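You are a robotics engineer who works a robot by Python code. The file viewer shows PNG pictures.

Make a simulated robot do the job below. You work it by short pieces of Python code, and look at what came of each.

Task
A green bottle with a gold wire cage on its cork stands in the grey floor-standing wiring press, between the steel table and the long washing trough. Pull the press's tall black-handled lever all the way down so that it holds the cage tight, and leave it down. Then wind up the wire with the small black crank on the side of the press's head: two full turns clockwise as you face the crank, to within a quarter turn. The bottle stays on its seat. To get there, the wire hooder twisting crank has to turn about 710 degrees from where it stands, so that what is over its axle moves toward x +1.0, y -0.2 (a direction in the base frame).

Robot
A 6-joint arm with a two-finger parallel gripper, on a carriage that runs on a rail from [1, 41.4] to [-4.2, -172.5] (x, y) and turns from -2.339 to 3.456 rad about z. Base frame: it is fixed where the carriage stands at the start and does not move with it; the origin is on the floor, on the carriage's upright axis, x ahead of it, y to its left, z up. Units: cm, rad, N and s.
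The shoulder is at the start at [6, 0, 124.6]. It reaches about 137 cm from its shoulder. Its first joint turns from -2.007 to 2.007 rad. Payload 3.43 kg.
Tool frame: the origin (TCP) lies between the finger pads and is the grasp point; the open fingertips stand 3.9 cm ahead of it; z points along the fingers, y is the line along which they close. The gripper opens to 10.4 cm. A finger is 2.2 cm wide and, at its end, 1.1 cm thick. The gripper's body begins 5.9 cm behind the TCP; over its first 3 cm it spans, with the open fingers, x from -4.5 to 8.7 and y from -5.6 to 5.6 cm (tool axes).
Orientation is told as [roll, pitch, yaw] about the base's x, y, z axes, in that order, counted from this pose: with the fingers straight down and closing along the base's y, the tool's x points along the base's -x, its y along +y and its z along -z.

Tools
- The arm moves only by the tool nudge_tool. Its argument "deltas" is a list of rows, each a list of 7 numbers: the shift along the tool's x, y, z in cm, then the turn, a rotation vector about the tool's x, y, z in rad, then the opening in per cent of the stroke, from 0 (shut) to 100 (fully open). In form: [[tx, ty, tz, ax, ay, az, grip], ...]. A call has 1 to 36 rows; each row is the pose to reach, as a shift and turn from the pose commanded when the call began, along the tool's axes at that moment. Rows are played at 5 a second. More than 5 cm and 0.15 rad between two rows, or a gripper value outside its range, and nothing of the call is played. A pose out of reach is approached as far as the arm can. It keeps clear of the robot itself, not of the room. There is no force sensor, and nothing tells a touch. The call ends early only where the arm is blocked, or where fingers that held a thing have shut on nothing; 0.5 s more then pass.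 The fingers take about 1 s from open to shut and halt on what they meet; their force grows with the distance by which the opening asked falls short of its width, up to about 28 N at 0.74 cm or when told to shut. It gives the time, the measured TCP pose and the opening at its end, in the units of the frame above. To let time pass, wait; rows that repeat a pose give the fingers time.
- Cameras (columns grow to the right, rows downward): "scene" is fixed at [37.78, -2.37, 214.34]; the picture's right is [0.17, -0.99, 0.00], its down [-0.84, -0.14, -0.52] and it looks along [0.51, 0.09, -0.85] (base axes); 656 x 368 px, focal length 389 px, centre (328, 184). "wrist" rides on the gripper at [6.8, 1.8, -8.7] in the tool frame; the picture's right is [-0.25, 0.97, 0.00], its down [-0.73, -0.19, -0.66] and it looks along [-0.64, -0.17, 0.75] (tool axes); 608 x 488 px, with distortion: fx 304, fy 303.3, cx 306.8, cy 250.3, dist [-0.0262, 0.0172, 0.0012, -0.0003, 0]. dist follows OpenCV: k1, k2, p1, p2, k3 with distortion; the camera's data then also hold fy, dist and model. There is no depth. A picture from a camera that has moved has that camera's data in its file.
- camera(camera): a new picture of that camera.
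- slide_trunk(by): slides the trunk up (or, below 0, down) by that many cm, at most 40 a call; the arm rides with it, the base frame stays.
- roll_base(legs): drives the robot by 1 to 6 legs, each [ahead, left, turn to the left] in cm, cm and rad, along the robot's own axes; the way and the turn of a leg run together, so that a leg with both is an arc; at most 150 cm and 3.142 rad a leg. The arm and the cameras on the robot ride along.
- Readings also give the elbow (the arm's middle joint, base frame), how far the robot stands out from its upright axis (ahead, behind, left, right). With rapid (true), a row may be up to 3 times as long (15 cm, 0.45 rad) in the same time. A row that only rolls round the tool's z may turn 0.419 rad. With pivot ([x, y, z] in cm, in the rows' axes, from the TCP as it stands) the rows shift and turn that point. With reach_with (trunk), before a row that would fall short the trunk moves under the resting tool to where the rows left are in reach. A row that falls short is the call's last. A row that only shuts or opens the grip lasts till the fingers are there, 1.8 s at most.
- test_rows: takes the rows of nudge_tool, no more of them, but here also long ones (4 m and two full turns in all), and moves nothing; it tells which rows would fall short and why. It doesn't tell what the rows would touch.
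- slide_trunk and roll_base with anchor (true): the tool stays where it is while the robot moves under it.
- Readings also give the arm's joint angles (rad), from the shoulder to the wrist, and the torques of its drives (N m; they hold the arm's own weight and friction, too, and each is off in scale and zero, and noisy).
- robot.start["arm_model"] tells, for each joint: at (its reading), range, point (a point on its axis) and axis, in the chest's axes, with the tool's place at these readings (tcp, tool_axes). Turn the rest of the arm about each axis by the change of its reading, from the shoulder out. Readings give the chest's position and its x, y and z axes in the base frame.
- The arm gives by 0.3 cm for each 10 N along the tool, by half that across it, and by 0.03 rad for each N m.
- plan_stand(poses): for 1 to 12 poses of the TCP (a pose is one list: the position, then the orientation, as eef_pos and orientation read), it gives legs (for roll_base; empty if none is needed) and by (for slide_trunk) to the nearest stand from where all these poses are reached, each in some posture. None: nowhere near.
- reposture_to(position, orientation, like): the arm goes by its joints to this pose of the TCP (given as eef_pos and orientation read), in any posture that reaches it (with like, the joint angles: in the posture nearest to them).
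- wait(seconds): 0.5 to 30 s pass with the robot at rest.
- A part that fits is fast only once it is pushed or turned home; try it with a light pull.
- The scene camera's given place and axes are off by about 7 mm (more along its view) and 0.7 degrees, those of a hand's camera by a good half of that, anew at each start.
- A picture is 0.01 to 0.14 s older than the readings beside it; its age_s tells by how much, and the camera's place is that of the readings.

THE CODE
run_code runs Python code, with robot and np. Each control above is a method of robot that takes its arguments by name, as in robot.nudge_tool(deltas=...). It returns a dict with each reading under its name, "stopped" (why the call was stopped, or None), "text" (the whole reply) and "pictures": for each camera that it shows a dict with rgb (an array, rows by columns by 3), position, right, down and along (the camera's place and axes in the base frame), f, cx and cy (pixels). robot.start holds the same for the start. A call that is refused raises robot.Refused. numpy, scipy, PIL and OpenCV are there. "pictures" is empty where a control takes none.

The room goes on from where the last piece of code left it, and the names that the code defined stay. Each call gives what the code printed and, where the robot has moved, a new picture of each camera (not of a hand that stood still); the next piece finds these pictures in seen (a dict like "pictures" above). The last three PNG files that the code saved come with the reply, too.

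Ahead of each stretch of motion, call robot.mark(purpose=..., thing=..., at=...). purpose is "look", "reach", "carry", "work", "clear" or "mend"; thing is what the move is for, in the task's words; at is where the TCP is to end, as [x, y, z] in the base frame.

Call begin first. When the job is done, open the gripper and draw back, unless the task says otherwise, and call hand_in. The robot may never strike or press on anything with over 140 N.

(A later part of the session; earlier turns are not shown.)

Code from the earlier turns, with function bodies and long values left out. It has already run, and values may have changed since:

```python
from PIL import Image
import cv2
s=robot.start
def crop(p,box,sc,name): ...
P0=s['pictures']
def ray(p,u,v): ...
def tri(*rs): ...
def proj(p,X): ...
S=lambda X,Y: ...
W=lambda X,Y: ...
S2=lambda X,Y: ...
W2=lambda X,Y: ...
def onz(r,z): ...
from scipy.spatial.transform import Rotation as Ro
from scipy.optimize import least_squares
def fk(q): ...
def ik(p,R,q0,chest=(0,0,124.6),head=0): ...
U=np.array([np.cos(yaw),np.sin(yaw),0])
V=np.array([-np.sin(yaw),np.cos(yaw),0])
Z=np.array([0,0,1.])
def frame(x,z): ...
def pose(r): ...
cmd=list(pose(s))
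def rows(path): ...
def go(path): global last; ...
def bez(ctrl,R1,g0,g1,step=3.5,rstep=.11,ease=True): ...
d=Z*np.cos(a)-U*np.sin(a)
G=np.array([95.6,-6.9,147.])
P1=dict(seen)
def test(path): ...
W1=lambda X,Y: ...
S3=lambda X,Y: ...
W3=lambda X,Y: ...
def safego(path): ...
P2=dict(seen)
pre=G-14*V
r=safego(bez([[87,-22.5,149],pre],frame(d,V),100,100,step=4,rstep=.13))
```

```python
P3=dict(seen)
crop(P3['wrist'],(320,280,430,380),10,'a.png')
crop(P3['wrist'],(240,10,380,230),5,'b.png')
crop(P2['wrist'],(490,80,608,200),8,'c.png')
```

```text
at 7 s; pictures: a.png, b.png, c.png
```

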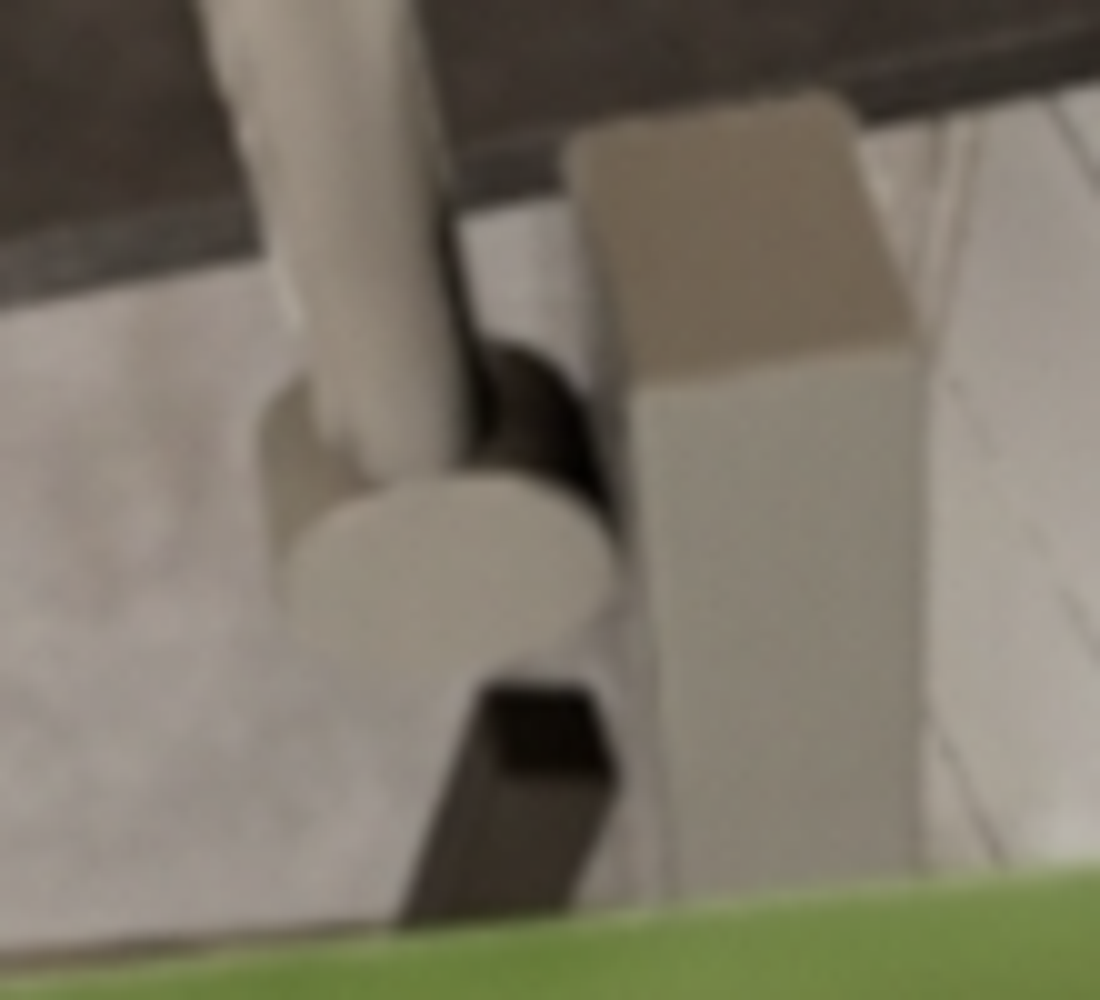

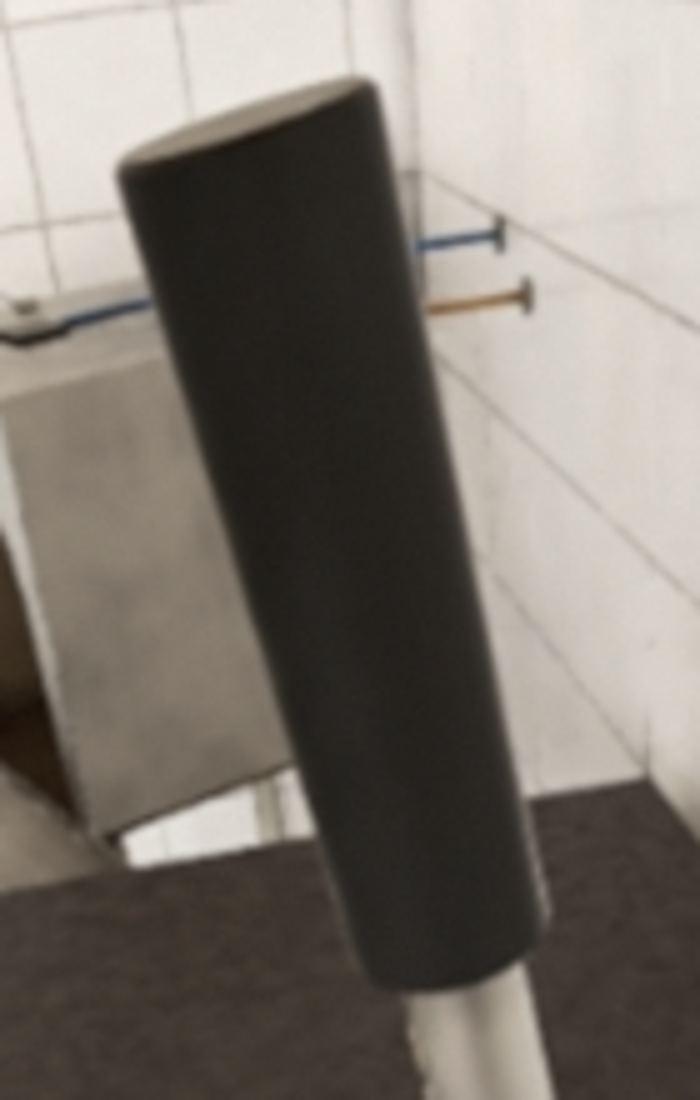

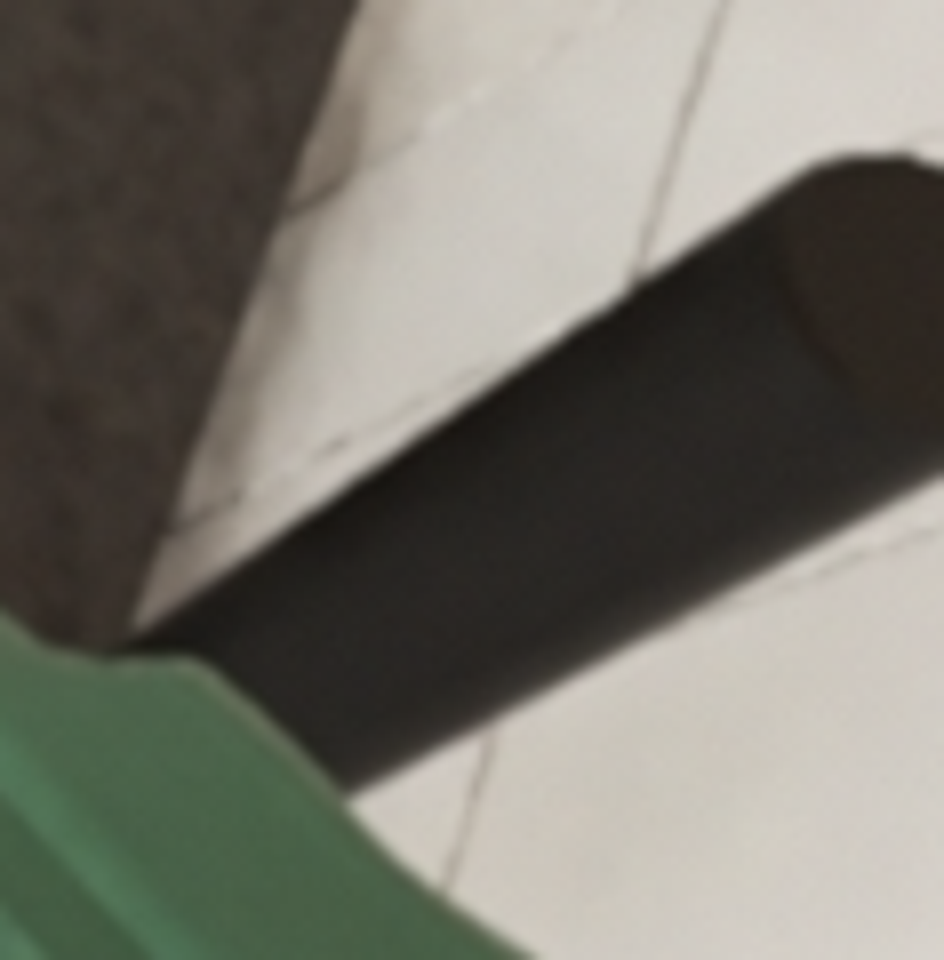

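```python
views={'s':P0['scene'],'w0':P0['wrist'],'w1':P1['wrist'],'w2':P2['wrist'],'w3':P3['wrist']}
def C(v,x0,y0,sc): return lambda X,Y:(v,x0+X/sc-.5,y0+Y/sc-.5)
s_=C('s',290,90,5);s3=C('s',340,160,10);s2=C('s',430,150,5);w0=C('w0',150,60,4);w03=C('w0',180,110,7);w02=C('w0',0,120,5);w1=C('w1',250,240,6);w1b=C('w1',260,290,12)
w2=C('w2',270,190,7);w2c=C('w2',490,80,8);w3=C('w3',320,280,10);w3b=C('w3',240,10,5)
obs={'crank tip':[s3(683,908),w03(117,315),w1b(172,660),w2(238,675)],
'crank root':[s3(492,850),w1b(362,395),w2(343,540)],
'axle face':[s3(528,778),w2(390,537)],
'head FL':[s3(88,820),w03(535,172),w1(333,135),w2(452,120)],
'head FR':[s3(410,912),w03(250,198),w1(168,347),w2(283,340)],
'head BR':[s3(625,155),w2(1078,632)],
'post BR':[s_(527,337),w1(978,650),w2(1245,472),w3(920,340)],
'post FR':[w1(880,572),w2(1140,385),w3(635,392)],
'post BL':[w1(1047,527),w2(1313,362),w3(838,85),w0(360,822)],
'post FL':[w2(1207,278),w3(570,135)],
'hub face':[w1(750,495),w2(977,357),w3(450,582)],
'handle top':[s_(520,140),w0(87,1203),w3b(247,122),w2c(905,295)],
'handle bot':[w3b(455,938),w1(1200,420),s_(497,275)],
'table corner':[('s',309.5,134.5),('w0',369,241),w1(1272,232),('w3',454,278)],
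'table front':[('w1',201,111),('w2',231.5,70.5)],
'board corner':[s2(82,607),w02(781,148),('w2',268,333)],
}
def adj(v,x):
    p=dict(views[v]);e=x[:6] if v[0]=='s' else x[6:12]
    A=np.stack([p['right'],p['down'],p['along']],1)
    p['position']=np.array(p['position'])+A@e[:3];A=A@Ro.from_rotvec(e[3:]).as_matrix()
    p['right'],p['down'],p['along']=A.T;return p
def ba(extra=None):
    ks=list(obs)
    X0=np.r_[np.zeros(12),np.concatenate([tri(*[ray(views[v],u,w) for v,u,w in obs[k]])[0] for k in ks])]
    sig=np.r_[.45,.45,.7,[.008]*3,.25,.25,.35,[.0045]*3]
    def f(x):
        vs={v:adj(v,x) for v in views};o=[x[:12]/sig]
        for i,k in enumerate(ks):
            for v,u,w in obs[k]: o.append((proj(vs[v],x[12+3*i:15+3*i])[0]-[u,w])/.7)
        if extra: o.append(extra({k:x[12+3*i:15+3*i] for i,k in enumerate(ks)}))
        return np.concatenate(o)
    r=least_squares(f,X0,loss='soft_l1',x_scale='jac');x=r.x
    print('cam',np.round(x[:12],4).tolist());PT={k:x[12+3*i:15+3*i] for i,k in enumerate(ks)}
    for k in ks: print(k,PT[k],'uv',round(PT[k]@U,2),round(PT[k]@V,2),[round(float(np.linalg.norm(proj(adj(v,x),PT[k])[0]-[u,w])),1) for v,u,w in obs[k]])
    return x[:12],PT
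cal,PT=ba()
for a_,b_ in(('head FR','head BR'),('head FR','head FL'),('crank tip','crank root')):
    e=PT[b_]-PT[a_];print(a_,b_,np.arctan2(e[1],e[0]),np.linalg.norm(e))
```

```text
cam [0.0049, -0.5116, -0.1181, 0.0003, -0.001, 0.0003, -0.2721, 0.0923, 0.3007, -0.0032, -0.0041, -0.0077]
crank tip [ 91.52 -20.43  90.78] uv 93.75 -1.84 [0.2, 0.6, 0.8, 0.5]
crank root [ 92.79 -14.01  90.65] uv 93.73 4.7 [0.5, 0.6, 0.5]
axle face [ 93.05 -14.34  96.14] uv 94.05 4.44 [0.3, 0.2]
head FL [88.07 -0.34 98.22] uv 86.39 17.16 [0.3, 0.9, 0.5, 0.2]
head FR [ 86.31 -10.52  97.91] uv 86.68 6.84 [2.0, 0.8, 0.7, 0.3]
head BR [105.59 -13.14 118.22] uv 106.1 8.1 [7.0, 0.5]
post BR [104.09 -10.25 125.17] uv 104.05 10.63 [0.5, 0.5, 0.4, 0.1]
post FR [101.01  -9.67 124.73] uv 100.92 10.59 [0.3, 1.2, 0.7]
post BL [104.8   -6.6  125.08] uv 104.02 14.35 [0.4, 0.7, 1.0, 0.7]
post FL [101.56  -6.15 124.9 ] uv 100.75 14.15 [0.2, 0.2]
hub face [ 99.21  -8.77 120.13] uv 98.98 11.12 [0.4, 0.4, 0.3]
handle top [ 94.7   -6.64 151.94] uv 94.14 12.3 [0.4, 1.6, 0.8, 1.4]
handle bot [ 96.46  -7.21 140.28] uv 95.96 12.1 [0.1, 0.2, 0.4]
table corner [137.05  22.31  87.39] uv 129.88 49.09 [1.0, 0.3, 1.7, 0.5]
table front [45.97 24.92 87.9 ] uv 40.11 33.56 [0.1, 0.1]
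board corner [ 89.4  -35.1   83.24] uv 94.59 -16.64 [0.2, 0.8, 2.2]
head FR head BR -0.13511980693668188 28.12730616758083
head FR head FL 1.399187395950072 10.333004565415045
crank tip crank root 1.3740231269587395 6.542908494852111
at 7 s; pictures: none, as the robot has not moved
```

```python
obs['head BR']=[s3(625,155),w2(950,865)]
obs['head BL']=[w0(505,696),w2(1078,632)]
obs['foot L']=[s_(92,745),w1(547,210),('w0',346.5,126)]
obs['table leg']=[('w1',231.5,202),('w2',246,179.5)]
def extra(P):
    h=[P[k][2] for k in P if k.startswith('head')];p=[P[k][2] for k in P if k.startswith('post')]
    return np.r_[(np.array(h)-np.mean(h))/.1,(np.array(p)-np.mean(p))/.1,(P['crank tip'][2]-P['crank root'][2])/.05,(P['foot L'][2]-1.5)/1.5,(P['table leg'][2]-1)/1.5]
cal,PT=ba(extra)
for a_,b_ in(('head FR','head BR'),('head FL','head BL'),('head FR','head FL'),('crank tip','crank root')):
    e=PT[b_]-PT[a_];print(a_,b_,np.arctan2(e[1],e[0]),np.linalg.norm(e))
```

```text
cam [0.0286, -0.7862, 0.0258, -0.0025, -0.0009, 0.0001, -0.2617, 0.041, 0.2573, -0.0047, -0.0043, -0.0062]
crank tip [ 91.57 -20.5   90.56] uv 93.82 -1.9 [0.2, 0.4, 0.8, 0.6]
crank root [ 92.81 -14.07  90.56] uv 93.76 4.65 [0.7, 0.7, 0.6]
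axle face [ 93.11 -14.37  95.97] uv 94.1 4.41 [0.4, 0.3]
head FL [88.13 -0.35 98.03] uv 86.45 17.17 [0.1, 0.8, 0.5, 0.4]
head FR [ 86.31 -10.58  98.02] uv 86.69 6.78 [1.7, 1.3, 0.8, 0.2]
head BR [116.58 -15.58  98.03] uv 117.35 7.89 [0.2, 0.1]
post BR [104.15 -10.25 125.08] uv 104.11 10.65 [0.4, 0.8, 0.1, 0.2]
post FR [100.91  -9.82 125.01] uv 100.84 10.43 [0.4, 1.0, 1.3]
post BL [104.82  -6.63 125.07] uv 104.05 14.33 [0.5, 0.8, 1.0, 0.6]
post FL [101.5   -6.3  125.05] uv 100.73 13.99 [0.1, 0.1]
hub face [ 99.19  -8.84 120.21] uv 98.97 11.04 [0.5, 0.3, 0.4]
handle top [ 94.73  -6.65 151.96] uv 94.16 12.3 [0.5, 1.1, 1.0, 1.4]
handle bot [ 96.47  -7.23 140.3 ] uv 95.98 12.08 [0.1, 0.3, 0.5]
table corner [137.17  22.29  87.23] uv 130.01 49.09 [0.6, 0.7, 1.9, 0.8]
table front [46.04 24.95 87.85] uv 40.16 33.59 [0.0, 0.0]
board corner [ 89.44 -35.19  82.98] uv 94.65 -16.72 [0.3, 0.6, 2.2]
head BL [118.13  -5.32  98.03] uv 116.83 18.25 [0.1, 0.1]
foot L [126.62  24.8    2.38] uv 119.17 49.46 [0.4, 0.6, 1.6]
table leg [53.32 31.78  0.96] uv 45.95 41.75 [0.1, 0.1]
head FR head BR -0.16376249927343833 30.688297187106745
head FL head BL -0.16423273463201454 30.402197918703557
head FR head FL 1.393781077839866 10.38836531328311
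crank tip crank root 1.3795259816656409 6.542065830833095
at 7 s; pictures: none, as the robot has not moved
```

```python
yaw=-0.168
U=np.array([np.cos(yaw),np.sin(yaw),0]);V=np.array([-np.sin(yaw),np.cos(yaw),0])
H=PT['hub face']+V*(9.2-PT['hub face']@V);e=PT['handle top']-H
a0=np.degrees(np.arctan2(-e@U,e[2]));print(H,a0)
def lev(a,off=0,L=28):
    a=np.radians(a);d=Z*np.cos(a)-U*np.sin(a);return H+L*d-off*V,frame(d,V)
G,RG=lev(a0)
print(test([(*lev(a),50) for a in np.arange(a0,125,8)])['text'])
robot.mark(purpose='reach',thing="the press's tall black-handled lever",at=G.tolist())
r=safego(bez([G],RG,100,65,step=2.6)+[(G,RG,0)])
```

```text
[ 99.41  -7.53 120.21] 8.53215033102049
every row is in reach
t 10.2 stopped None pos [ 95.12  -6.73 148.  ] err [-0.2  0.1  0.1] roterr [0.001, 0.001, 0.004] w 3.38 
  q [0.138, 0.71, 0.0, 1.555, 1.59, 1.55, 0.726] tau [8.48, -55.02, -0.71, -13.22, 1.92, 0.35, 0.26] chest [-0.46, -16.02, 124.53]
at 10 s; pictures: scene, wrist
```

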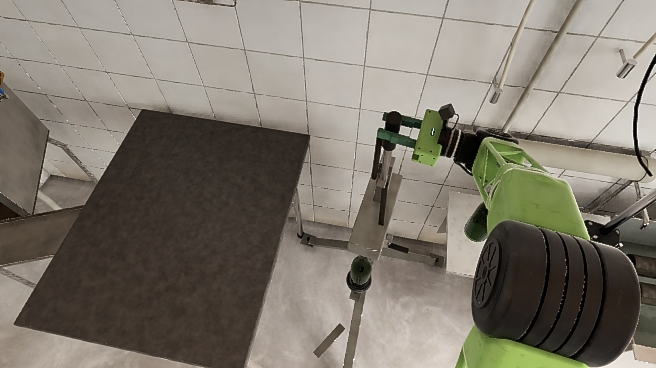

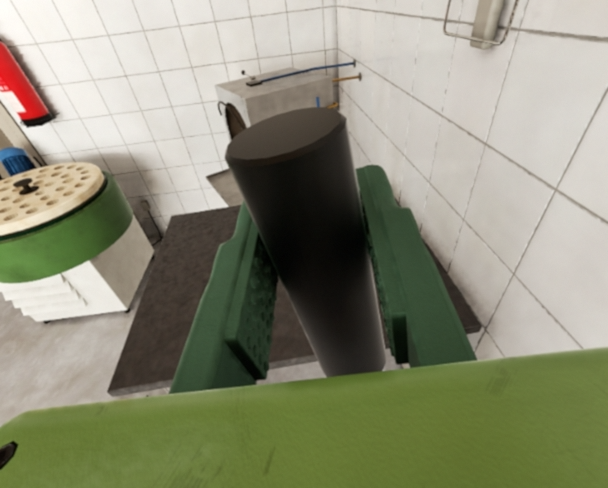

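```python
P4=dict(seen)
def levrep(r):
    p,R=pose(r);e=p-H;print('  angle',round(np.degrees(np.arctan2(-e@U,e[2])),2),'L',round(np.hypot(e@U,e[2]),2),'v',round(e@V,2),'err in tool',cmd[1].T@(p-cmd[0]))
robot.mark(purpose='work',thing="the press's tall black-handled lever",at=lev(90)[0].tolist())
r=safego([(*lev(a),0) for a in np.r_[10,np.linspace(12.5,50,13)]]);levrep(r)
```

```text
t 13.5 stopped None pos [ 78.33  -3.93 138.51] err [0.06 0.01 0.3 ] roterr [0.003, 0.0, -0.009] w 3.42 
  q [0.131, 0.635, 0.0, 2.037, 1.609, 1.553, -0.401] tau [7.19, -44.85, -0.68, -4.76, -0.06, -0.11, 0.0] chest [-0.44, -16.04, 124.53]
  angle 49.45 L 28.15 v 0.02 err in tool [0.15 0.27 0.02]
at 13 s; pictures: scene, wrist
```

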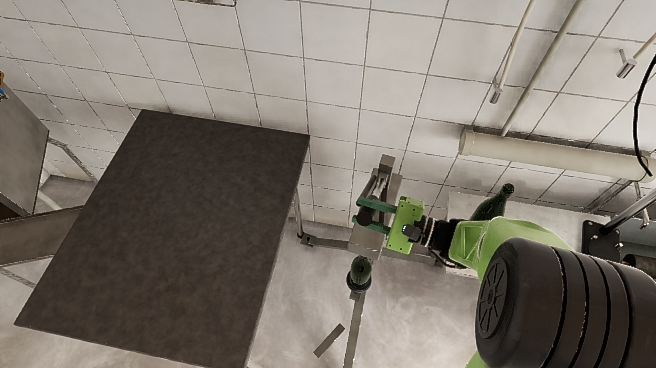

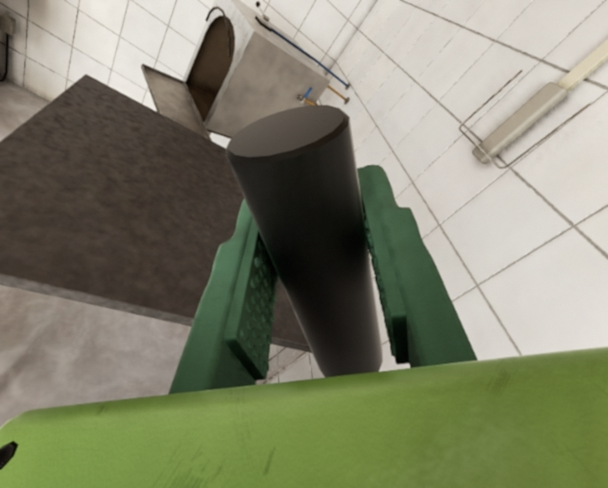

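```python
A=50
def pull(to,step=3,thr=.55):
    global A,r
    while A<to:
        A+=step
        r=go([(*lev(A),0)]);levrep(r)
        e=cmd[1].T@(pose(r)[0]-cmd[0])
        if r['stopped'] or np.linalg.norm(e)>thr or r['width']>3.75: break
pull(104)
```

```text
t 14.1 stopped None pos [ 77.5   -3.85 137.24] err [ 0.13 -0.06  0.18] roterr [0.004, 0.002, -0.003] w 3.42 
  q [0.131, 0.644, 0.0, 2.063, 1.607, 1.557, -0.489] tau [6.63, -44.96, -0.77, -5.42, 0.34, 0.71, -0.07] chest [-0.44, -16.04, 124.53]
  angle 52.53 L 28.0 v -0.04 err in tool [-0.01  0.23 -0.04]
t 14.8 stopped None pos [ 76.55  -3.67 136.05] err [ 0.02 -0.02  0.18] roterr [0.003, 0.001, -0.003] w 3.42 
  q [0.131, 0.654, 0.0, 2.087, 1.609, 1.559, -0.576] tau [6.97, -43.63, -0.79, -5.45, 0.69, 0.62, -0.15] chest [-0.33, -16.0, 124.55]
  angle 55.66 L 28.08 v -0.02 err in tool [ 0.08  0.17 -0.02]
t 15.4 stopped None pos [ 75.79  -3.62 135.05] err [ 0.04 -0.1   0.42] roterr [0.005, 0.003, -0.005] w 3.42 
  q [0.131, 0.663, 0.0, 2.11, 1.611, 1.559, -0.658] tau [7.56, -44.74, -0.82, -5.13, 0.18, 0.24, -0.05] chest [-0.29, -16.0, 124.55]
  angle 58.21 L 28.17 v -0.1 err in tool [ 0.17  0.39 -0.1 ]
t 16.0 stopped None pos [ 75.06  -3.47 133.6 ] err [ 0.02 -0.07  0.24] roterr [0.004, 0.004, 0.0] w 3.42 
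  q [0.131, 0.679, 0.0, 2.128, 1.606, 1.562, -0.742] tau [7.3, -44.47, -0.83, -5.53, 0.76, -0.43, 0.08] chest [-0.35, -16.01, 124.55]
  angle 61.53 L 28.09 v -0.07 err in tool [ 0.09  0.23 -0.07]
t 16.6 stopped None pos [ 74.32  -3.32 132.12] err [-0.07 -0.03  0.08] roterr [0.005, 0.005, 0.001] w 3.38 
  q [0.131, 0.693, 0.0, 2.147, 1.607, 1.562, -0.827] tau [8.14, -44.57, -0.79, -4.74, 0.81, 0.81, 0.05] chest [-0.32, -15.99, 124.55]
  angle 64.92 L 28.09 v -0.05 err in tool [ 0.09  0.04 -0.05]
t 17.2 stopped None pos [ 73.83  -3.17 130.98] err [0.01 0.02 0.28] roterr [0.001, 0.005, -0.0] w 3.45 
  q [0.129, 0.709, 0.0, 2.162, 1.607, 1.562, -0.911] tau [8.67, -45.69, -0.97, -5.2, 0.72, 0.85, -0.2] chest [-0.32, -16.0, 124.55]
  angle 67.46 L 28.1 v 0.02 err in tool [0.1  0.26 0.02]
t 17.9 stopped None pos [ 73.18  -3.14 129.44] err [-0.13 -0.04  0.11] roterr [0.003, 0.005, -0.001] w 3.42 
  q [0.129, 0.728, 0.0, 2.178, 1.609, 1.564, -0.998] tau [7.96, -46.45, -0.83, -5.22, 1.11, -0.04, 0.1] chest [-0.33, -16.0, 124.55]
  angle 70.86 L 28.15 v -0.06 err in tool [ 0.15  0.07 -0.06]
t 18.5 stopped None pos [ 72.82  -3.17 128.09] err [-0.06 -0.14  0.16] roterr [0.003, 0.006, -0.001] w 3.42 
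  q [0.129, 0.745, 0.0, 2.19, 1.609, 1.566, -1.082] tau [7.66, -47.51, -0.86, -3.86, 0.74, 0.43, -0.06] chest [-0.31, -16.0, 124.55]
  angle 73.7 L 28.08 v -0.15 err in tool [ 0.08  0.15 -0.15]
t 19.0 stopped None pos [ 72.48  -3.2  126.66] err [-0.04 -0.23  0.15] roterr [0.003, 0.005, 0.002] w 3.4 
  q [0.129, 0.766, 0.0, 2.201, 1.611, 1.566, -1.162] tau [7.91, -47.65, -0.84, -5.22, 1.25, 0.54, -0.07] chest [-0.34, -16.01, 124.55]
  angle 76.7 L 28.03 v -0.24 err in tool [ 0.03  0.15 -0.24]
t 19.7 stopped None pos [ 72.16  -3.   125.56] err [-0.07 -0.08  0.49] roterr [0.004, 0.009, 0.001] w 3.45 
  q [0.129, 0.785, 0.0, 2.206, 1.611, 1.569, -1.237] tau [6.36, -42.42, -0.82, -2.19, 0.84, -1.49, -0.3] chest [-0.36, -16.01, 124.59]
  angle 79.04 L 28.14 v -0.09 err in tool [ 0.14  0.47 -0.09]
t 20.4 stopped None pos [ 72.17  -3.19 124.91] err [ 0.16 -0.31  1.29] roterr [0.005, 0.011, -0.0] w 4.42 
  q [0.131, 0.794, 0.0, 2.204, 1.609, 1.567, -1.293] tau [4.21, -17.44, -0.72, 7.77, -2.64, -10.06, -0.45] chest [-0.52, -15.98, 124.66]
  angle 80.33 L 27.98 v -0.28 err in tool [-0.05  1.3  -0.28]
at 20 s; pictures: scene, wrist
```

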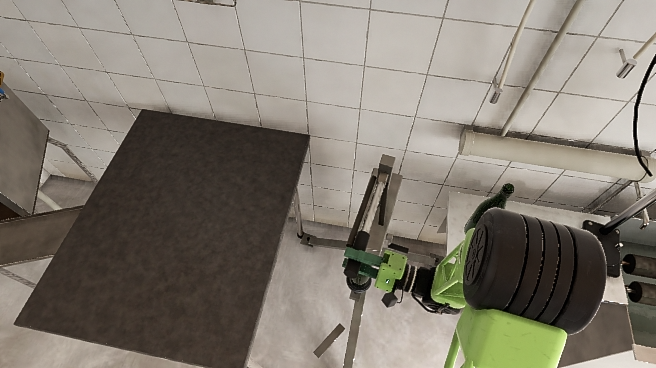

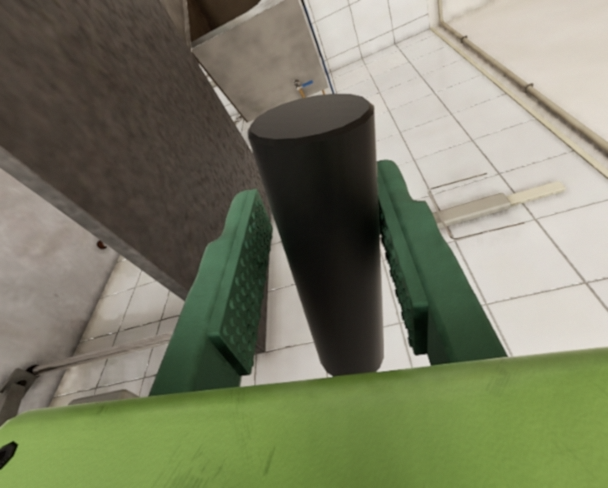

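```python
P5=dict(seen)
robot.mark(purpose='clear',thing="the press's tall black-handled lever",at=lev(79.5,9)[0].tolist())
r=safego([(*lev(80),75),(*lev(79.5,.5),75),(*lev(79.5,2),75),(*lev(79.5,5),75),(*lev(79.5,9),75)]);levrep(r)
def crankR(th,ph):
    th,ph=np.radians([th,ph]);D=U*np.cos(ph)-Z*np.sin(ph)
    return frame(V*np.sin(th)-D*np.cos(th),V*np.cos(th)+D*np.sin(th))
RC=crankR(45,15)
Cc=PT['axle face']-4.2*V
for b in range(0,360,45):
    p=Cc+5.4*(-Z*np.cos(np.radians(b))-U*np.sin(np.radians(b)))
    q,c,m,pt=ik(p,RC,r['joint angles'],r['chest position']);print(b,p,q,round(m,2),pt[3],pt[5])
```

```text
t 22.2 stopped None pos [ 70.83 -11.64 125.39] err [0.07 0.16 0.08] roterr [-0.004, -0.003, -0.002] w 7.76 
  q [0.271, 0.785, 0.0, 2.199, 1.471, 1.583, -1.234] tau [8.11, -50.55, -0.99, -1.38, -0.01, 1.55, 0.13] chest [-0.28, -15.83, 124.6]
  angle 79.33 L 27.98 v -8.83 err in tool [-0.02  0.08  0.17]
0 [ 92.4  -18.51  90.57] [ 0.21  1.27  0.    1.88  2.29  1.4  -1.39] 0.57 [ 71.47 -30.15 140.54] [ 75.42 -31.02  94.49]
45 [ 88.64 -17.87  92.15] [ 0.22  1.24  0.    1.98  2.3   1.44 -1.45] 0.56 [ 71.01 -30.23 142.3 ] [ 71.66 -30.38  96.07]
90 [ 87.08 -17.61  95.97] [ 0.22  1.19  0.    2.05  2.3   1.45 -1.46] 0.52 [ 69.88 -30.06 146.12] [ 70.1  -30.11  99.89]
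135 [ 88.64 -17.87  99.79] [ 0.22  1.13  0.    2.04  2.29  1.41 -1.41] 0.52 [ 68.6  -29.7  149.83] [ 71.66 -30.38 103.71]
180 [ 92.4  -18.51 101.37] [ 0.21  1.11  0.    1.97  2.28  1.35 -1.34] 0.58 [ 68.21 -29.44 150.93] [ 75.42 -31.02 105.29]
225 [ 96.17 -19.15  99.79] [ 0.21  1.15  0.    1.87  2.27  1.3  -1.29] 0.59 [ 69.07 -29.47 148.77] [ 79.19 -31.66 103.71]
270 [ 97.73 -19.42  95.97] [ 0.21  1.21  0.    1.8   2.27  1.3  -1.28] 0.59 [ 70.37 -29.69 144.89] [ 80.75 -31.92  99.89]
315 [ 96.17 -19.15  92.15] [ 0.21  1.26  0.    1.81  2.28  1.34 -1.32] 0.58 [ 71.26 -29.94 141.59] [ 79.19 -31.66  96.07]
at 22 s; pictures: scene, wrist
```

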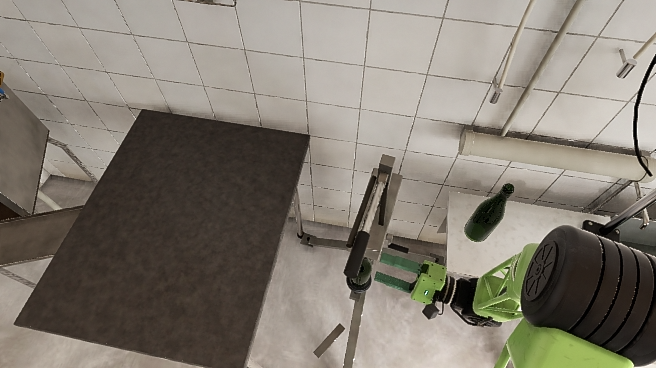

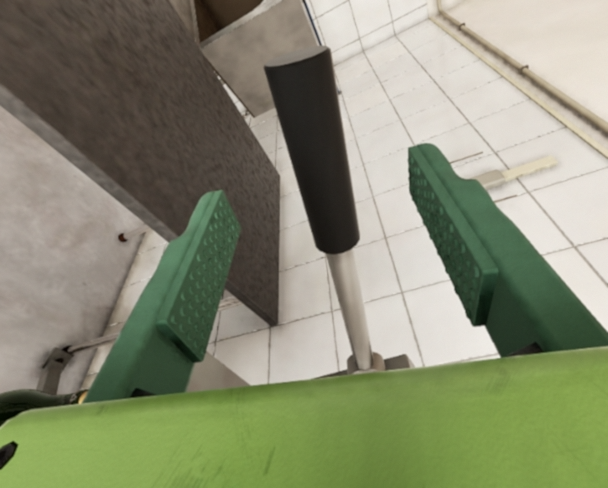

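```python
P6=dict(seen);views['w6']=P6['wrist'];views['w5']=P5['wrist']
def onv(rr,v): o,dd=rr;return o+dd*(v-o@V)/(dd@V)
for vw,px in(('w5',(312,117)),('w6',(297,56))):
    e=onv(ray(adj(vw,cal),*px),9.2)-H;print('lever',vw,np.degrees(np.arctan2(-e@U,e[2])),np.linalg.norm(e))
GC=PT['crank root']-4.3*V
pre=GC-9.5*RC[:,2]
robot.mark(purpose='reach',thing='the small black crank',at=GC.tolist())
r=safego(bez([[72,-19,121],[77,-24,100],pre],RC,75,62,step=4,rstep=.12))
```

```text
lever w5 78.92451027593744 32.16989908404979
lever w6 79.2770308544978 32.16464911559906
NOT MOVED would fall short: row 7, 8, 9, 10 (row 7: the arm would meet the robot's body; short by 1.1 cm and 0.017 rad; another posture of the arm reaches the last pose; with reach_with the robot looks for a place from which the rows are in reach)
at 22 s; pictures: scene, wrist
```

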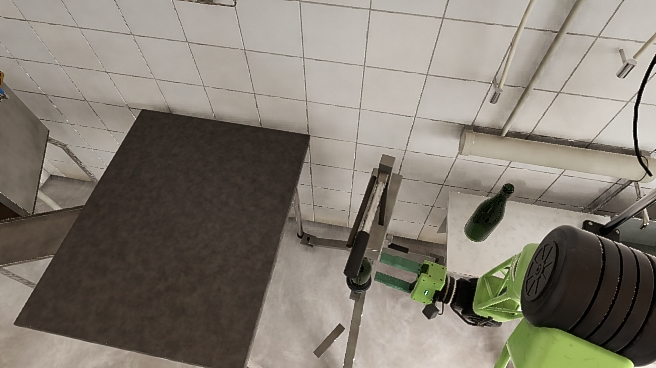

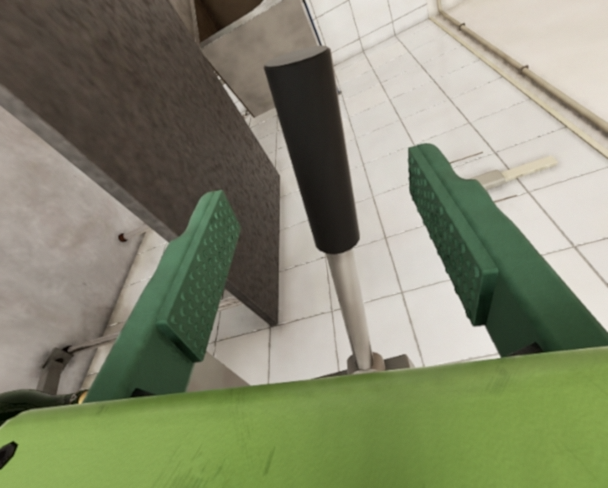

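```python
path=bez([[76,-17,106],pre],RC,75,62,step=4,rstep=.12)
circ=[(Cc+5.6*(-Z*np.cos(b)-U*np.sin(b)),RC,50) for b in np.radians(np.arange(0,361,30))]
t=test(path+circ)['text'];print(t)
if 'every row' in t: r=safego(path)
```

```text
every row is in reach
t 24.9 stopped None pos [ 84.68 -23.97  92.49] err [ 0.11 -0.12  0.2 ] roterr [0.0, -0.0, 0.001] w 6.47 
  q [0.319, 1.241, 0.0, 2.032, 2.203, 1.463, -1.491] tau [5.86, -61.18, -0.98, 2.73, -0.46, 1.48, 0.12] chest [-0.45, -16.05, 124.56]
at 25 s; pictures: scene, wrist
```

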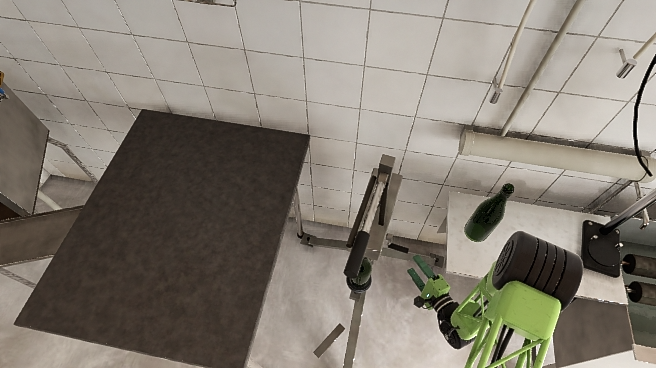

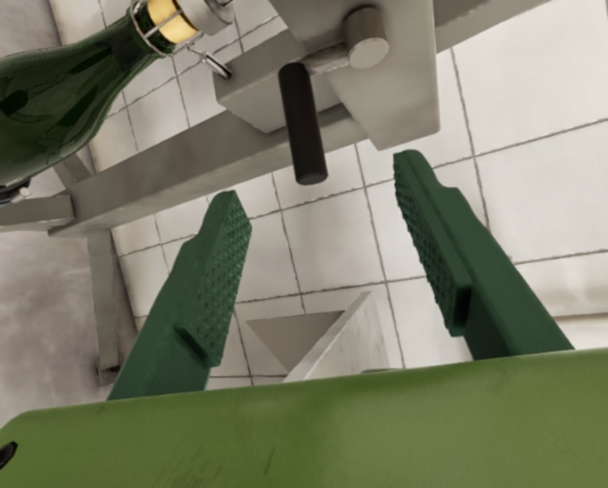

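```python
P7=dict(seen);views['w7']=P7['wrist']
crop(P7['wrist'],(250,0,420,200),6,'a.png')
crop(P7['wrist'],(100,0,280,120),6,'b.png')
crop(P2['wrist'],(295,250,345,295),20,'c.png')
for k in('crank tip','crank root','axle face','head BR'):print(k,(proj(adj('w7',cal),PT[k])[0]+.5-[250,0])*6)
```

```text
crank tip [ 393.51 1046.64]
crank root [285.56 432.28]
axle face [831.24 217.28]
head BR [1120.    779.84]
at 25 s; pictures: a.png, b.png, c.png
```

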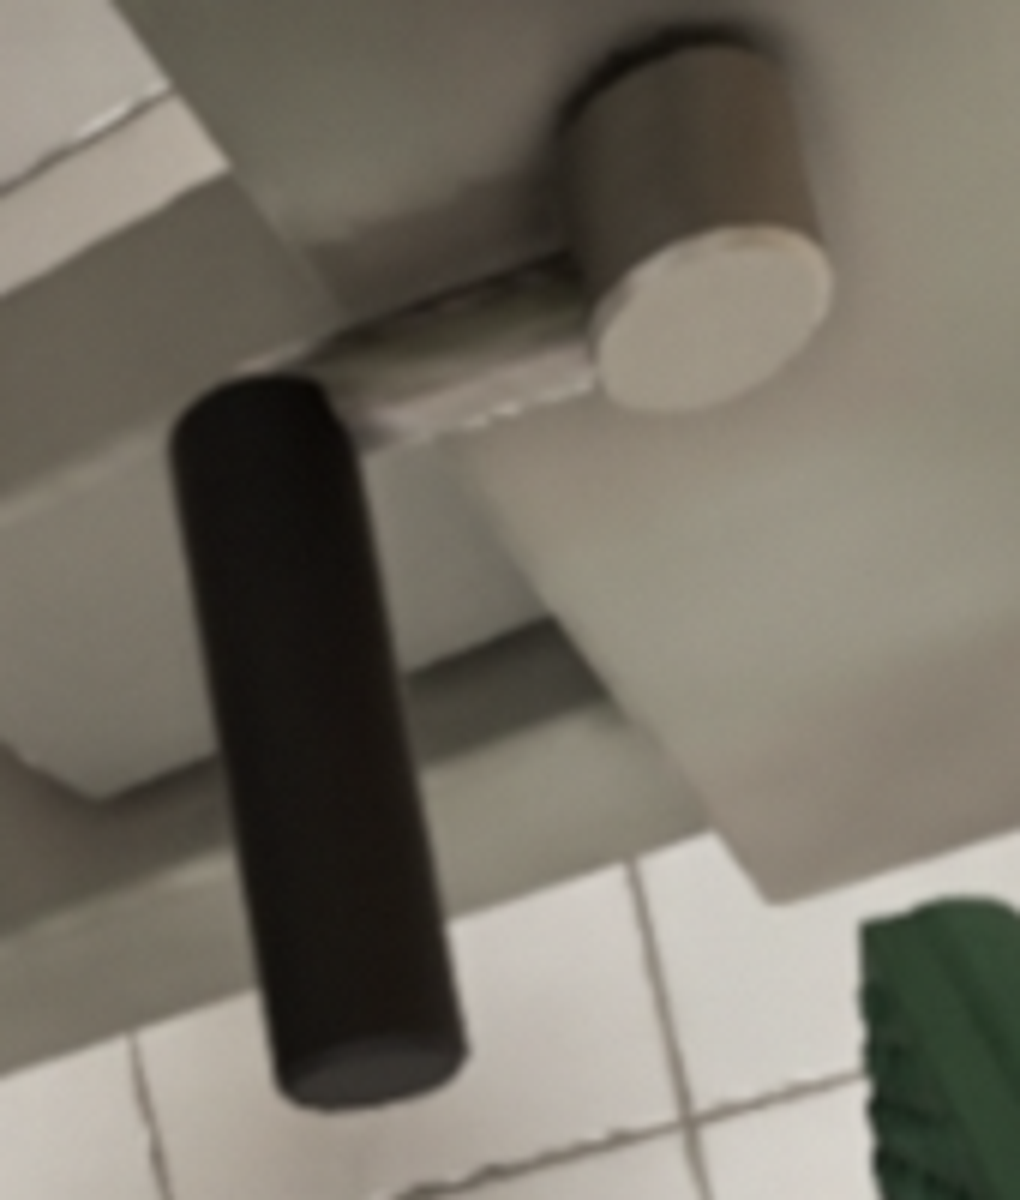

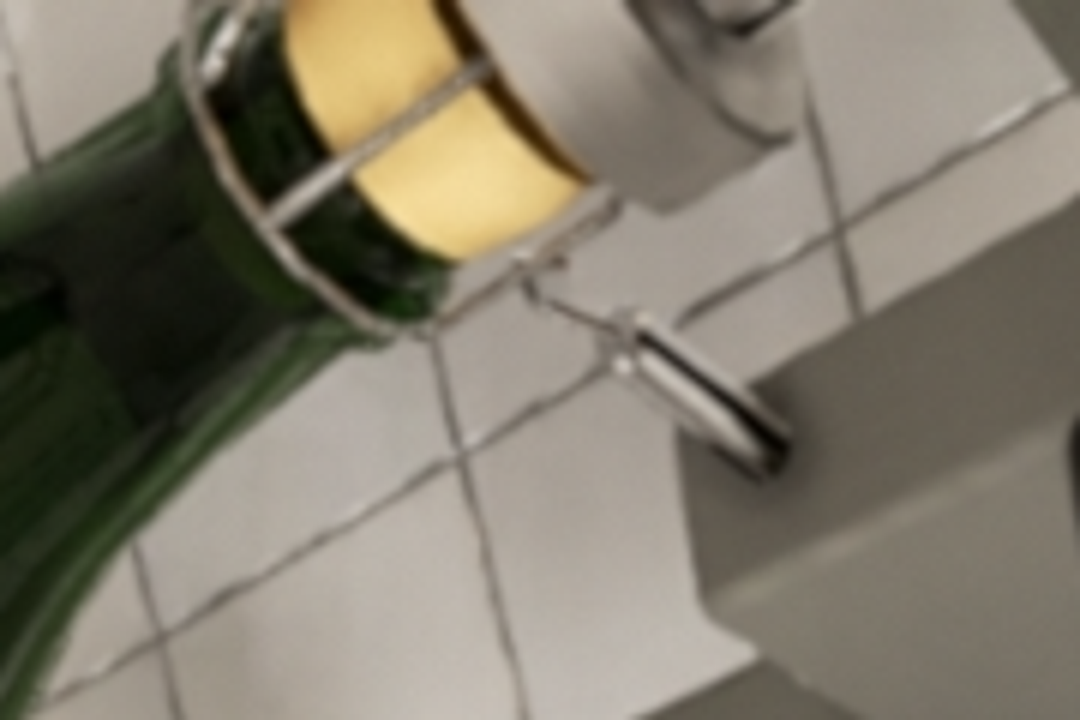

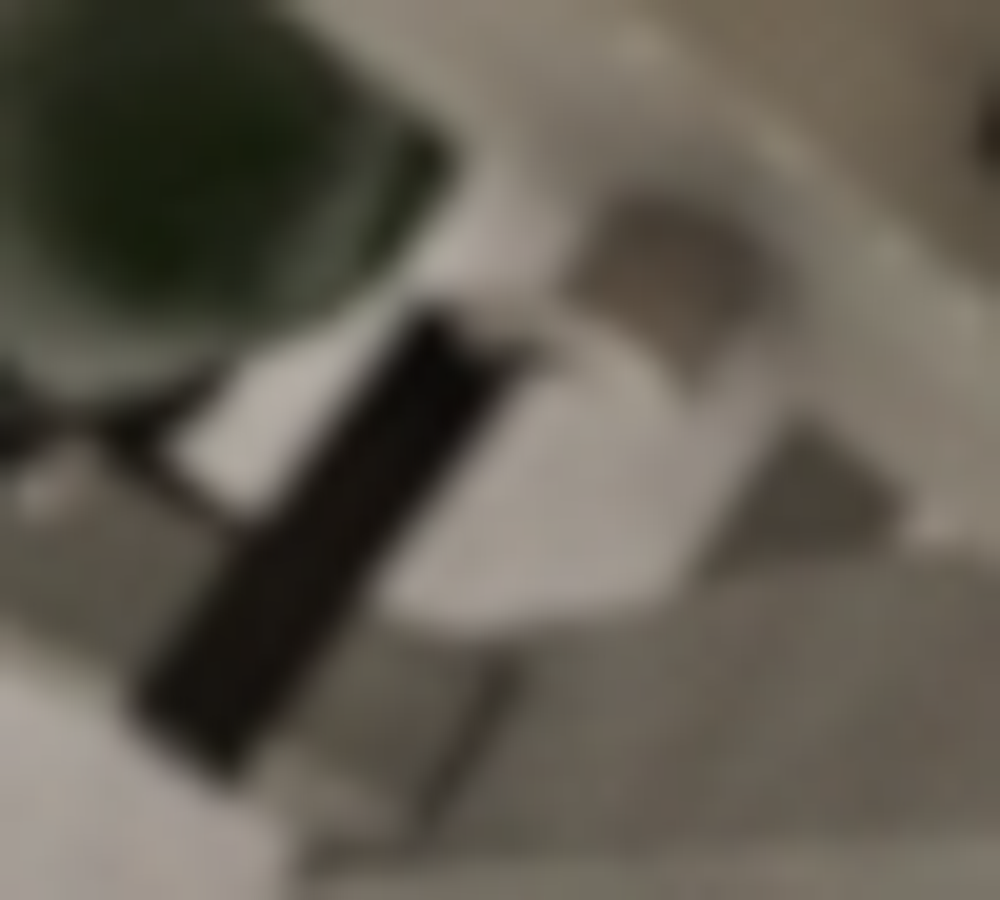

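```python
w7=C('w7',250,0,6);w2d=C('w2',295,250,20);views['w4']=P4['wrist']
obs['crank tip']=[s3(683,908),w03(117,315),w1b(172,660),w2d(182,745),w7(373,1070)]
obs['crank root']=[s3(492,850),w1b(362,395),w2d(482,335),w7(260,437)]
obs['axle face']=[s3(528,778),w2d(622,360),w7(712,320)]
obs['handle top'].append(('w4',286,136))
def extra2(P):
    e=P['crank root']-P['crank tip'];h=P['head BR']-P['head FR']+P['head BL']-P['head FL']
    return np.r_[extra(P),e@h/np.linalg.norm(h)/.05]
cal,PT=ba(extra2)
e=PT['crank root']-PT['axle face'];print(e@U,e@V,e[2]);e=PT['crank tip']-PT['axle face'];print(e@U,e@V,e[2])
def overlay(vw,pts,box,sc,name):
    im=np.array(Image.fromarray(np.asarray(views[vw]['rgb']).astype('uint8')).crop(box).resize(((box[2]-box[0])*sc,(box[3]-box[1])*sc),Image.BICUBIC))
    for u,v in (proj(adj(vw,cal),np.array(pts))+.5-box[:2])*sc: cv2.circle(im,(int(u),int(v)),2,(255,0,0),-1)
    Image.fromarray(im).save(name)
ring=lambda c,rad:[c+rad*(U*np.cos(t)+Z*np.sin(t)) for t in np.linspace(0,6.28,30)]
overlay('w7',ring(PT['axle face'],1.3)+ring(PT['axle face']+2.5*V,1.3)+ring(PT['crank root'],.95)+ring(PT['crank tip'],.95),(250,0,420,200),6,'a.png')
```

```text
cam [-0.0611, -0.6124, 0.1235, -0.0007, -0.0007, -0.0003, -0.3091, -0.087, 0.3436, -0.007, -0.0023, -0.0061]
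crank tip [ 91.83 -20.54  90.21] uv 93.97 -4.9 [0.1, 0.4, 0.5, 0.3, 0.2]
crank root [ 92.93 -13.92  90.23] uv 93.95 1.82 [0.3, 1.2, 0.8, 0.2]
axle face [ 93.79 -14.39  94.67] uv 94.87 1.5 [0.5, 0.6, 0.1]
head FL [88.27 -0.29 97.91] uv 87.07 14.48 [0.1, 0.6, 0.5, 0.4]
head FR [ 86.44 -10.52  97.9 ] uv 86.99 4.08 [1.7, 1.3, 0.9, 0.2]
head BR [116.77 -15.54  97.91] uv 117.72 4.21 [0.1, 0.1]
post BR [104.18 -10.18 125.06] uv 104.42 7.38 [0.5, 0.9, 0.0, 0.3]
post FR [100.94  -9.76 125.  ] uv 101.15 7.25 [0.3, 0.9, 1.1]
post BL [104.87  -6.56 125.05] uv 104.49 11.06 [0.6, 0.9, 1.1, 0.6]
post FL [101.54  -6.24 125.04] uv 101.16 10.83 [0.2, 0.2]
hub face [ 99.22  -8.8  120.22] uv 99.3 7.91 [0.4, 0.2, 0.3]
handle top [ 94.72  -6.56 151.86] uv 94.49 9.37 [0.4, 1.0, 3.0, 0.7, 0.3]
handle bot [ 96.47  -7.15 140.3 ] uv 96.31 9.08 [0.2, 0.3, 0.6]
table corner [137.58  22.43  86.9 ] uv 131.89 45.12 [0.6, 0.8, 1.9, 1.2]
table front [46.19 25.03 87.62] uv 41.35 32.4 [0.0, 0.0]
board corner [ 89.67 -35.16  82.76] uv 94.29 -19.67 [0.3, 0.5, 1.9]
head BL [118.34  -5.26  97.91] uv 117.55 14.6 [0.1, 0.1]
foot L [127.06  24.85   2.11] uv 121.12 45.75 [0.4, 0.6, 1.3]
table leg [53.75 31.7   0.95] uv 47.69 40.24 [0.1, 0.1]
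-0.9209403053863701 0.322798439965503 -4.4446303569057335
-0.9016179306003815 -6.391811366467919 -4.461424066740392
at 25 s; pictures: a.png
```

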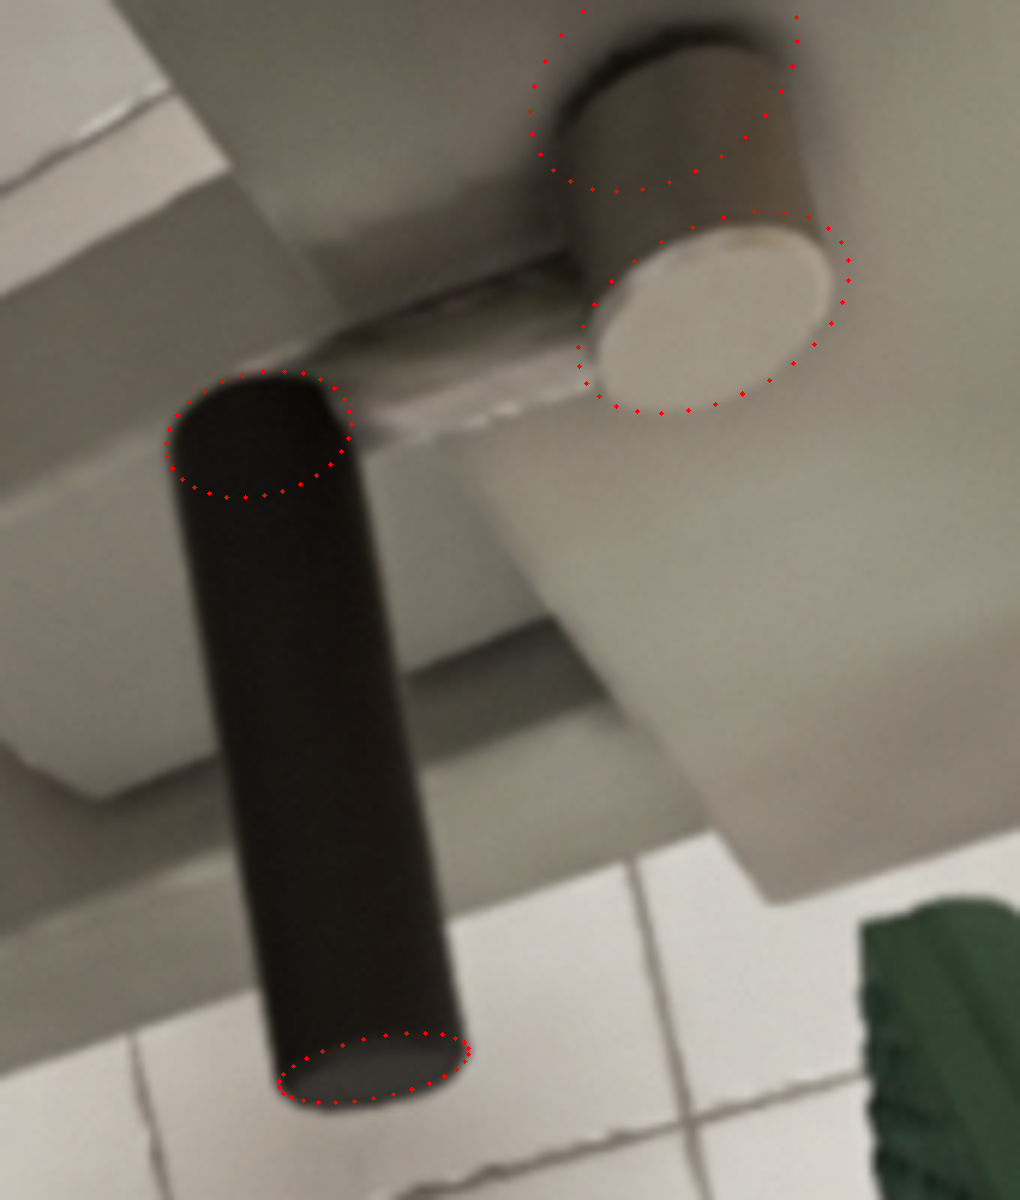

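```python
p_,R_=pose(s)
for px in[(445,136),(437,182),(516,302),(536,250)]:
    o,dd=ray(adj('w0',cal),*px);o=R_.T@(o-p_);dd=R_.T@dd;print('pad',o+dd*(5.195-o[1])/dd[1])
Cc=94.82*U-3.0*V+94.67*Z;RAD=4.5
def crk(b):
    b=np.radians(b);return Cc+RAD*(-Z*np.cos(b)-U*np.sin(b))
GC=crk(10.5)
robot.mark(purpose='reach',thing='the small black crank',at=GC.tolist())
r=safego(bez([GC],RC,62,42,step=2.2)+[(GC,RC,12.5)])
```

```text
pad [1.59 5.2  2.56]
pad [-0.74  5.2   3.32]
pad [-0.64  5.2  -3.21]
pad [ 1.33  5.2  -3.32]
t 27.6 stopped None pos [ 92.32 -18.8   90.12] err [ 0.15 -0.12 -0.13] roterr [-0.001, 0.003, 0.001] w 2.01 
  q [0.216, 1.276, 0.0, 1.88, 2.292, 1.395, -1.393] tau [8.45, -74.99, -0.67, -3.36, 0.39, 4.35, 0.17] chest [-0.33, -16.03, 124.59]
at 28 s; pictures: scene, wrist
```

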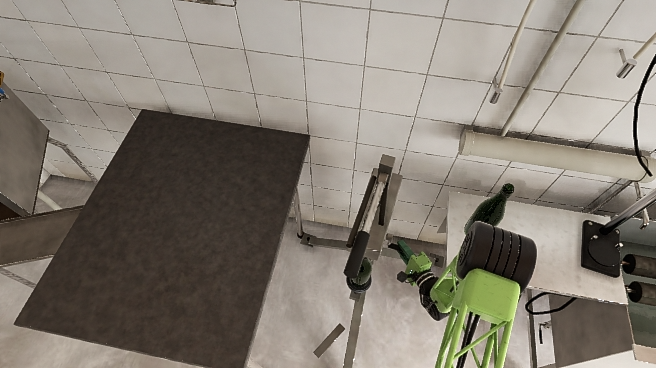

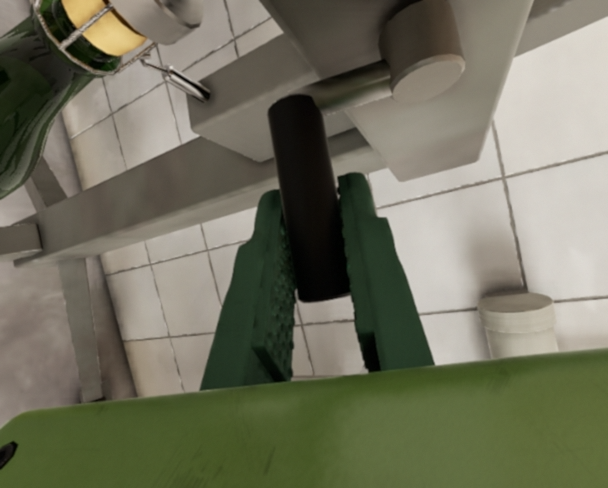

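```python
P8=dict(seen);views['w8']=P8['wrist'];r8=r
overlay('w8',ring(PT['axle face'],1.18)+ring(PT['crank root'],.95)+ring(PT['crank tip'],.95),(240,20,490,320),4,'a.png')
```

```text
at 28 s; pictures: a.png
```

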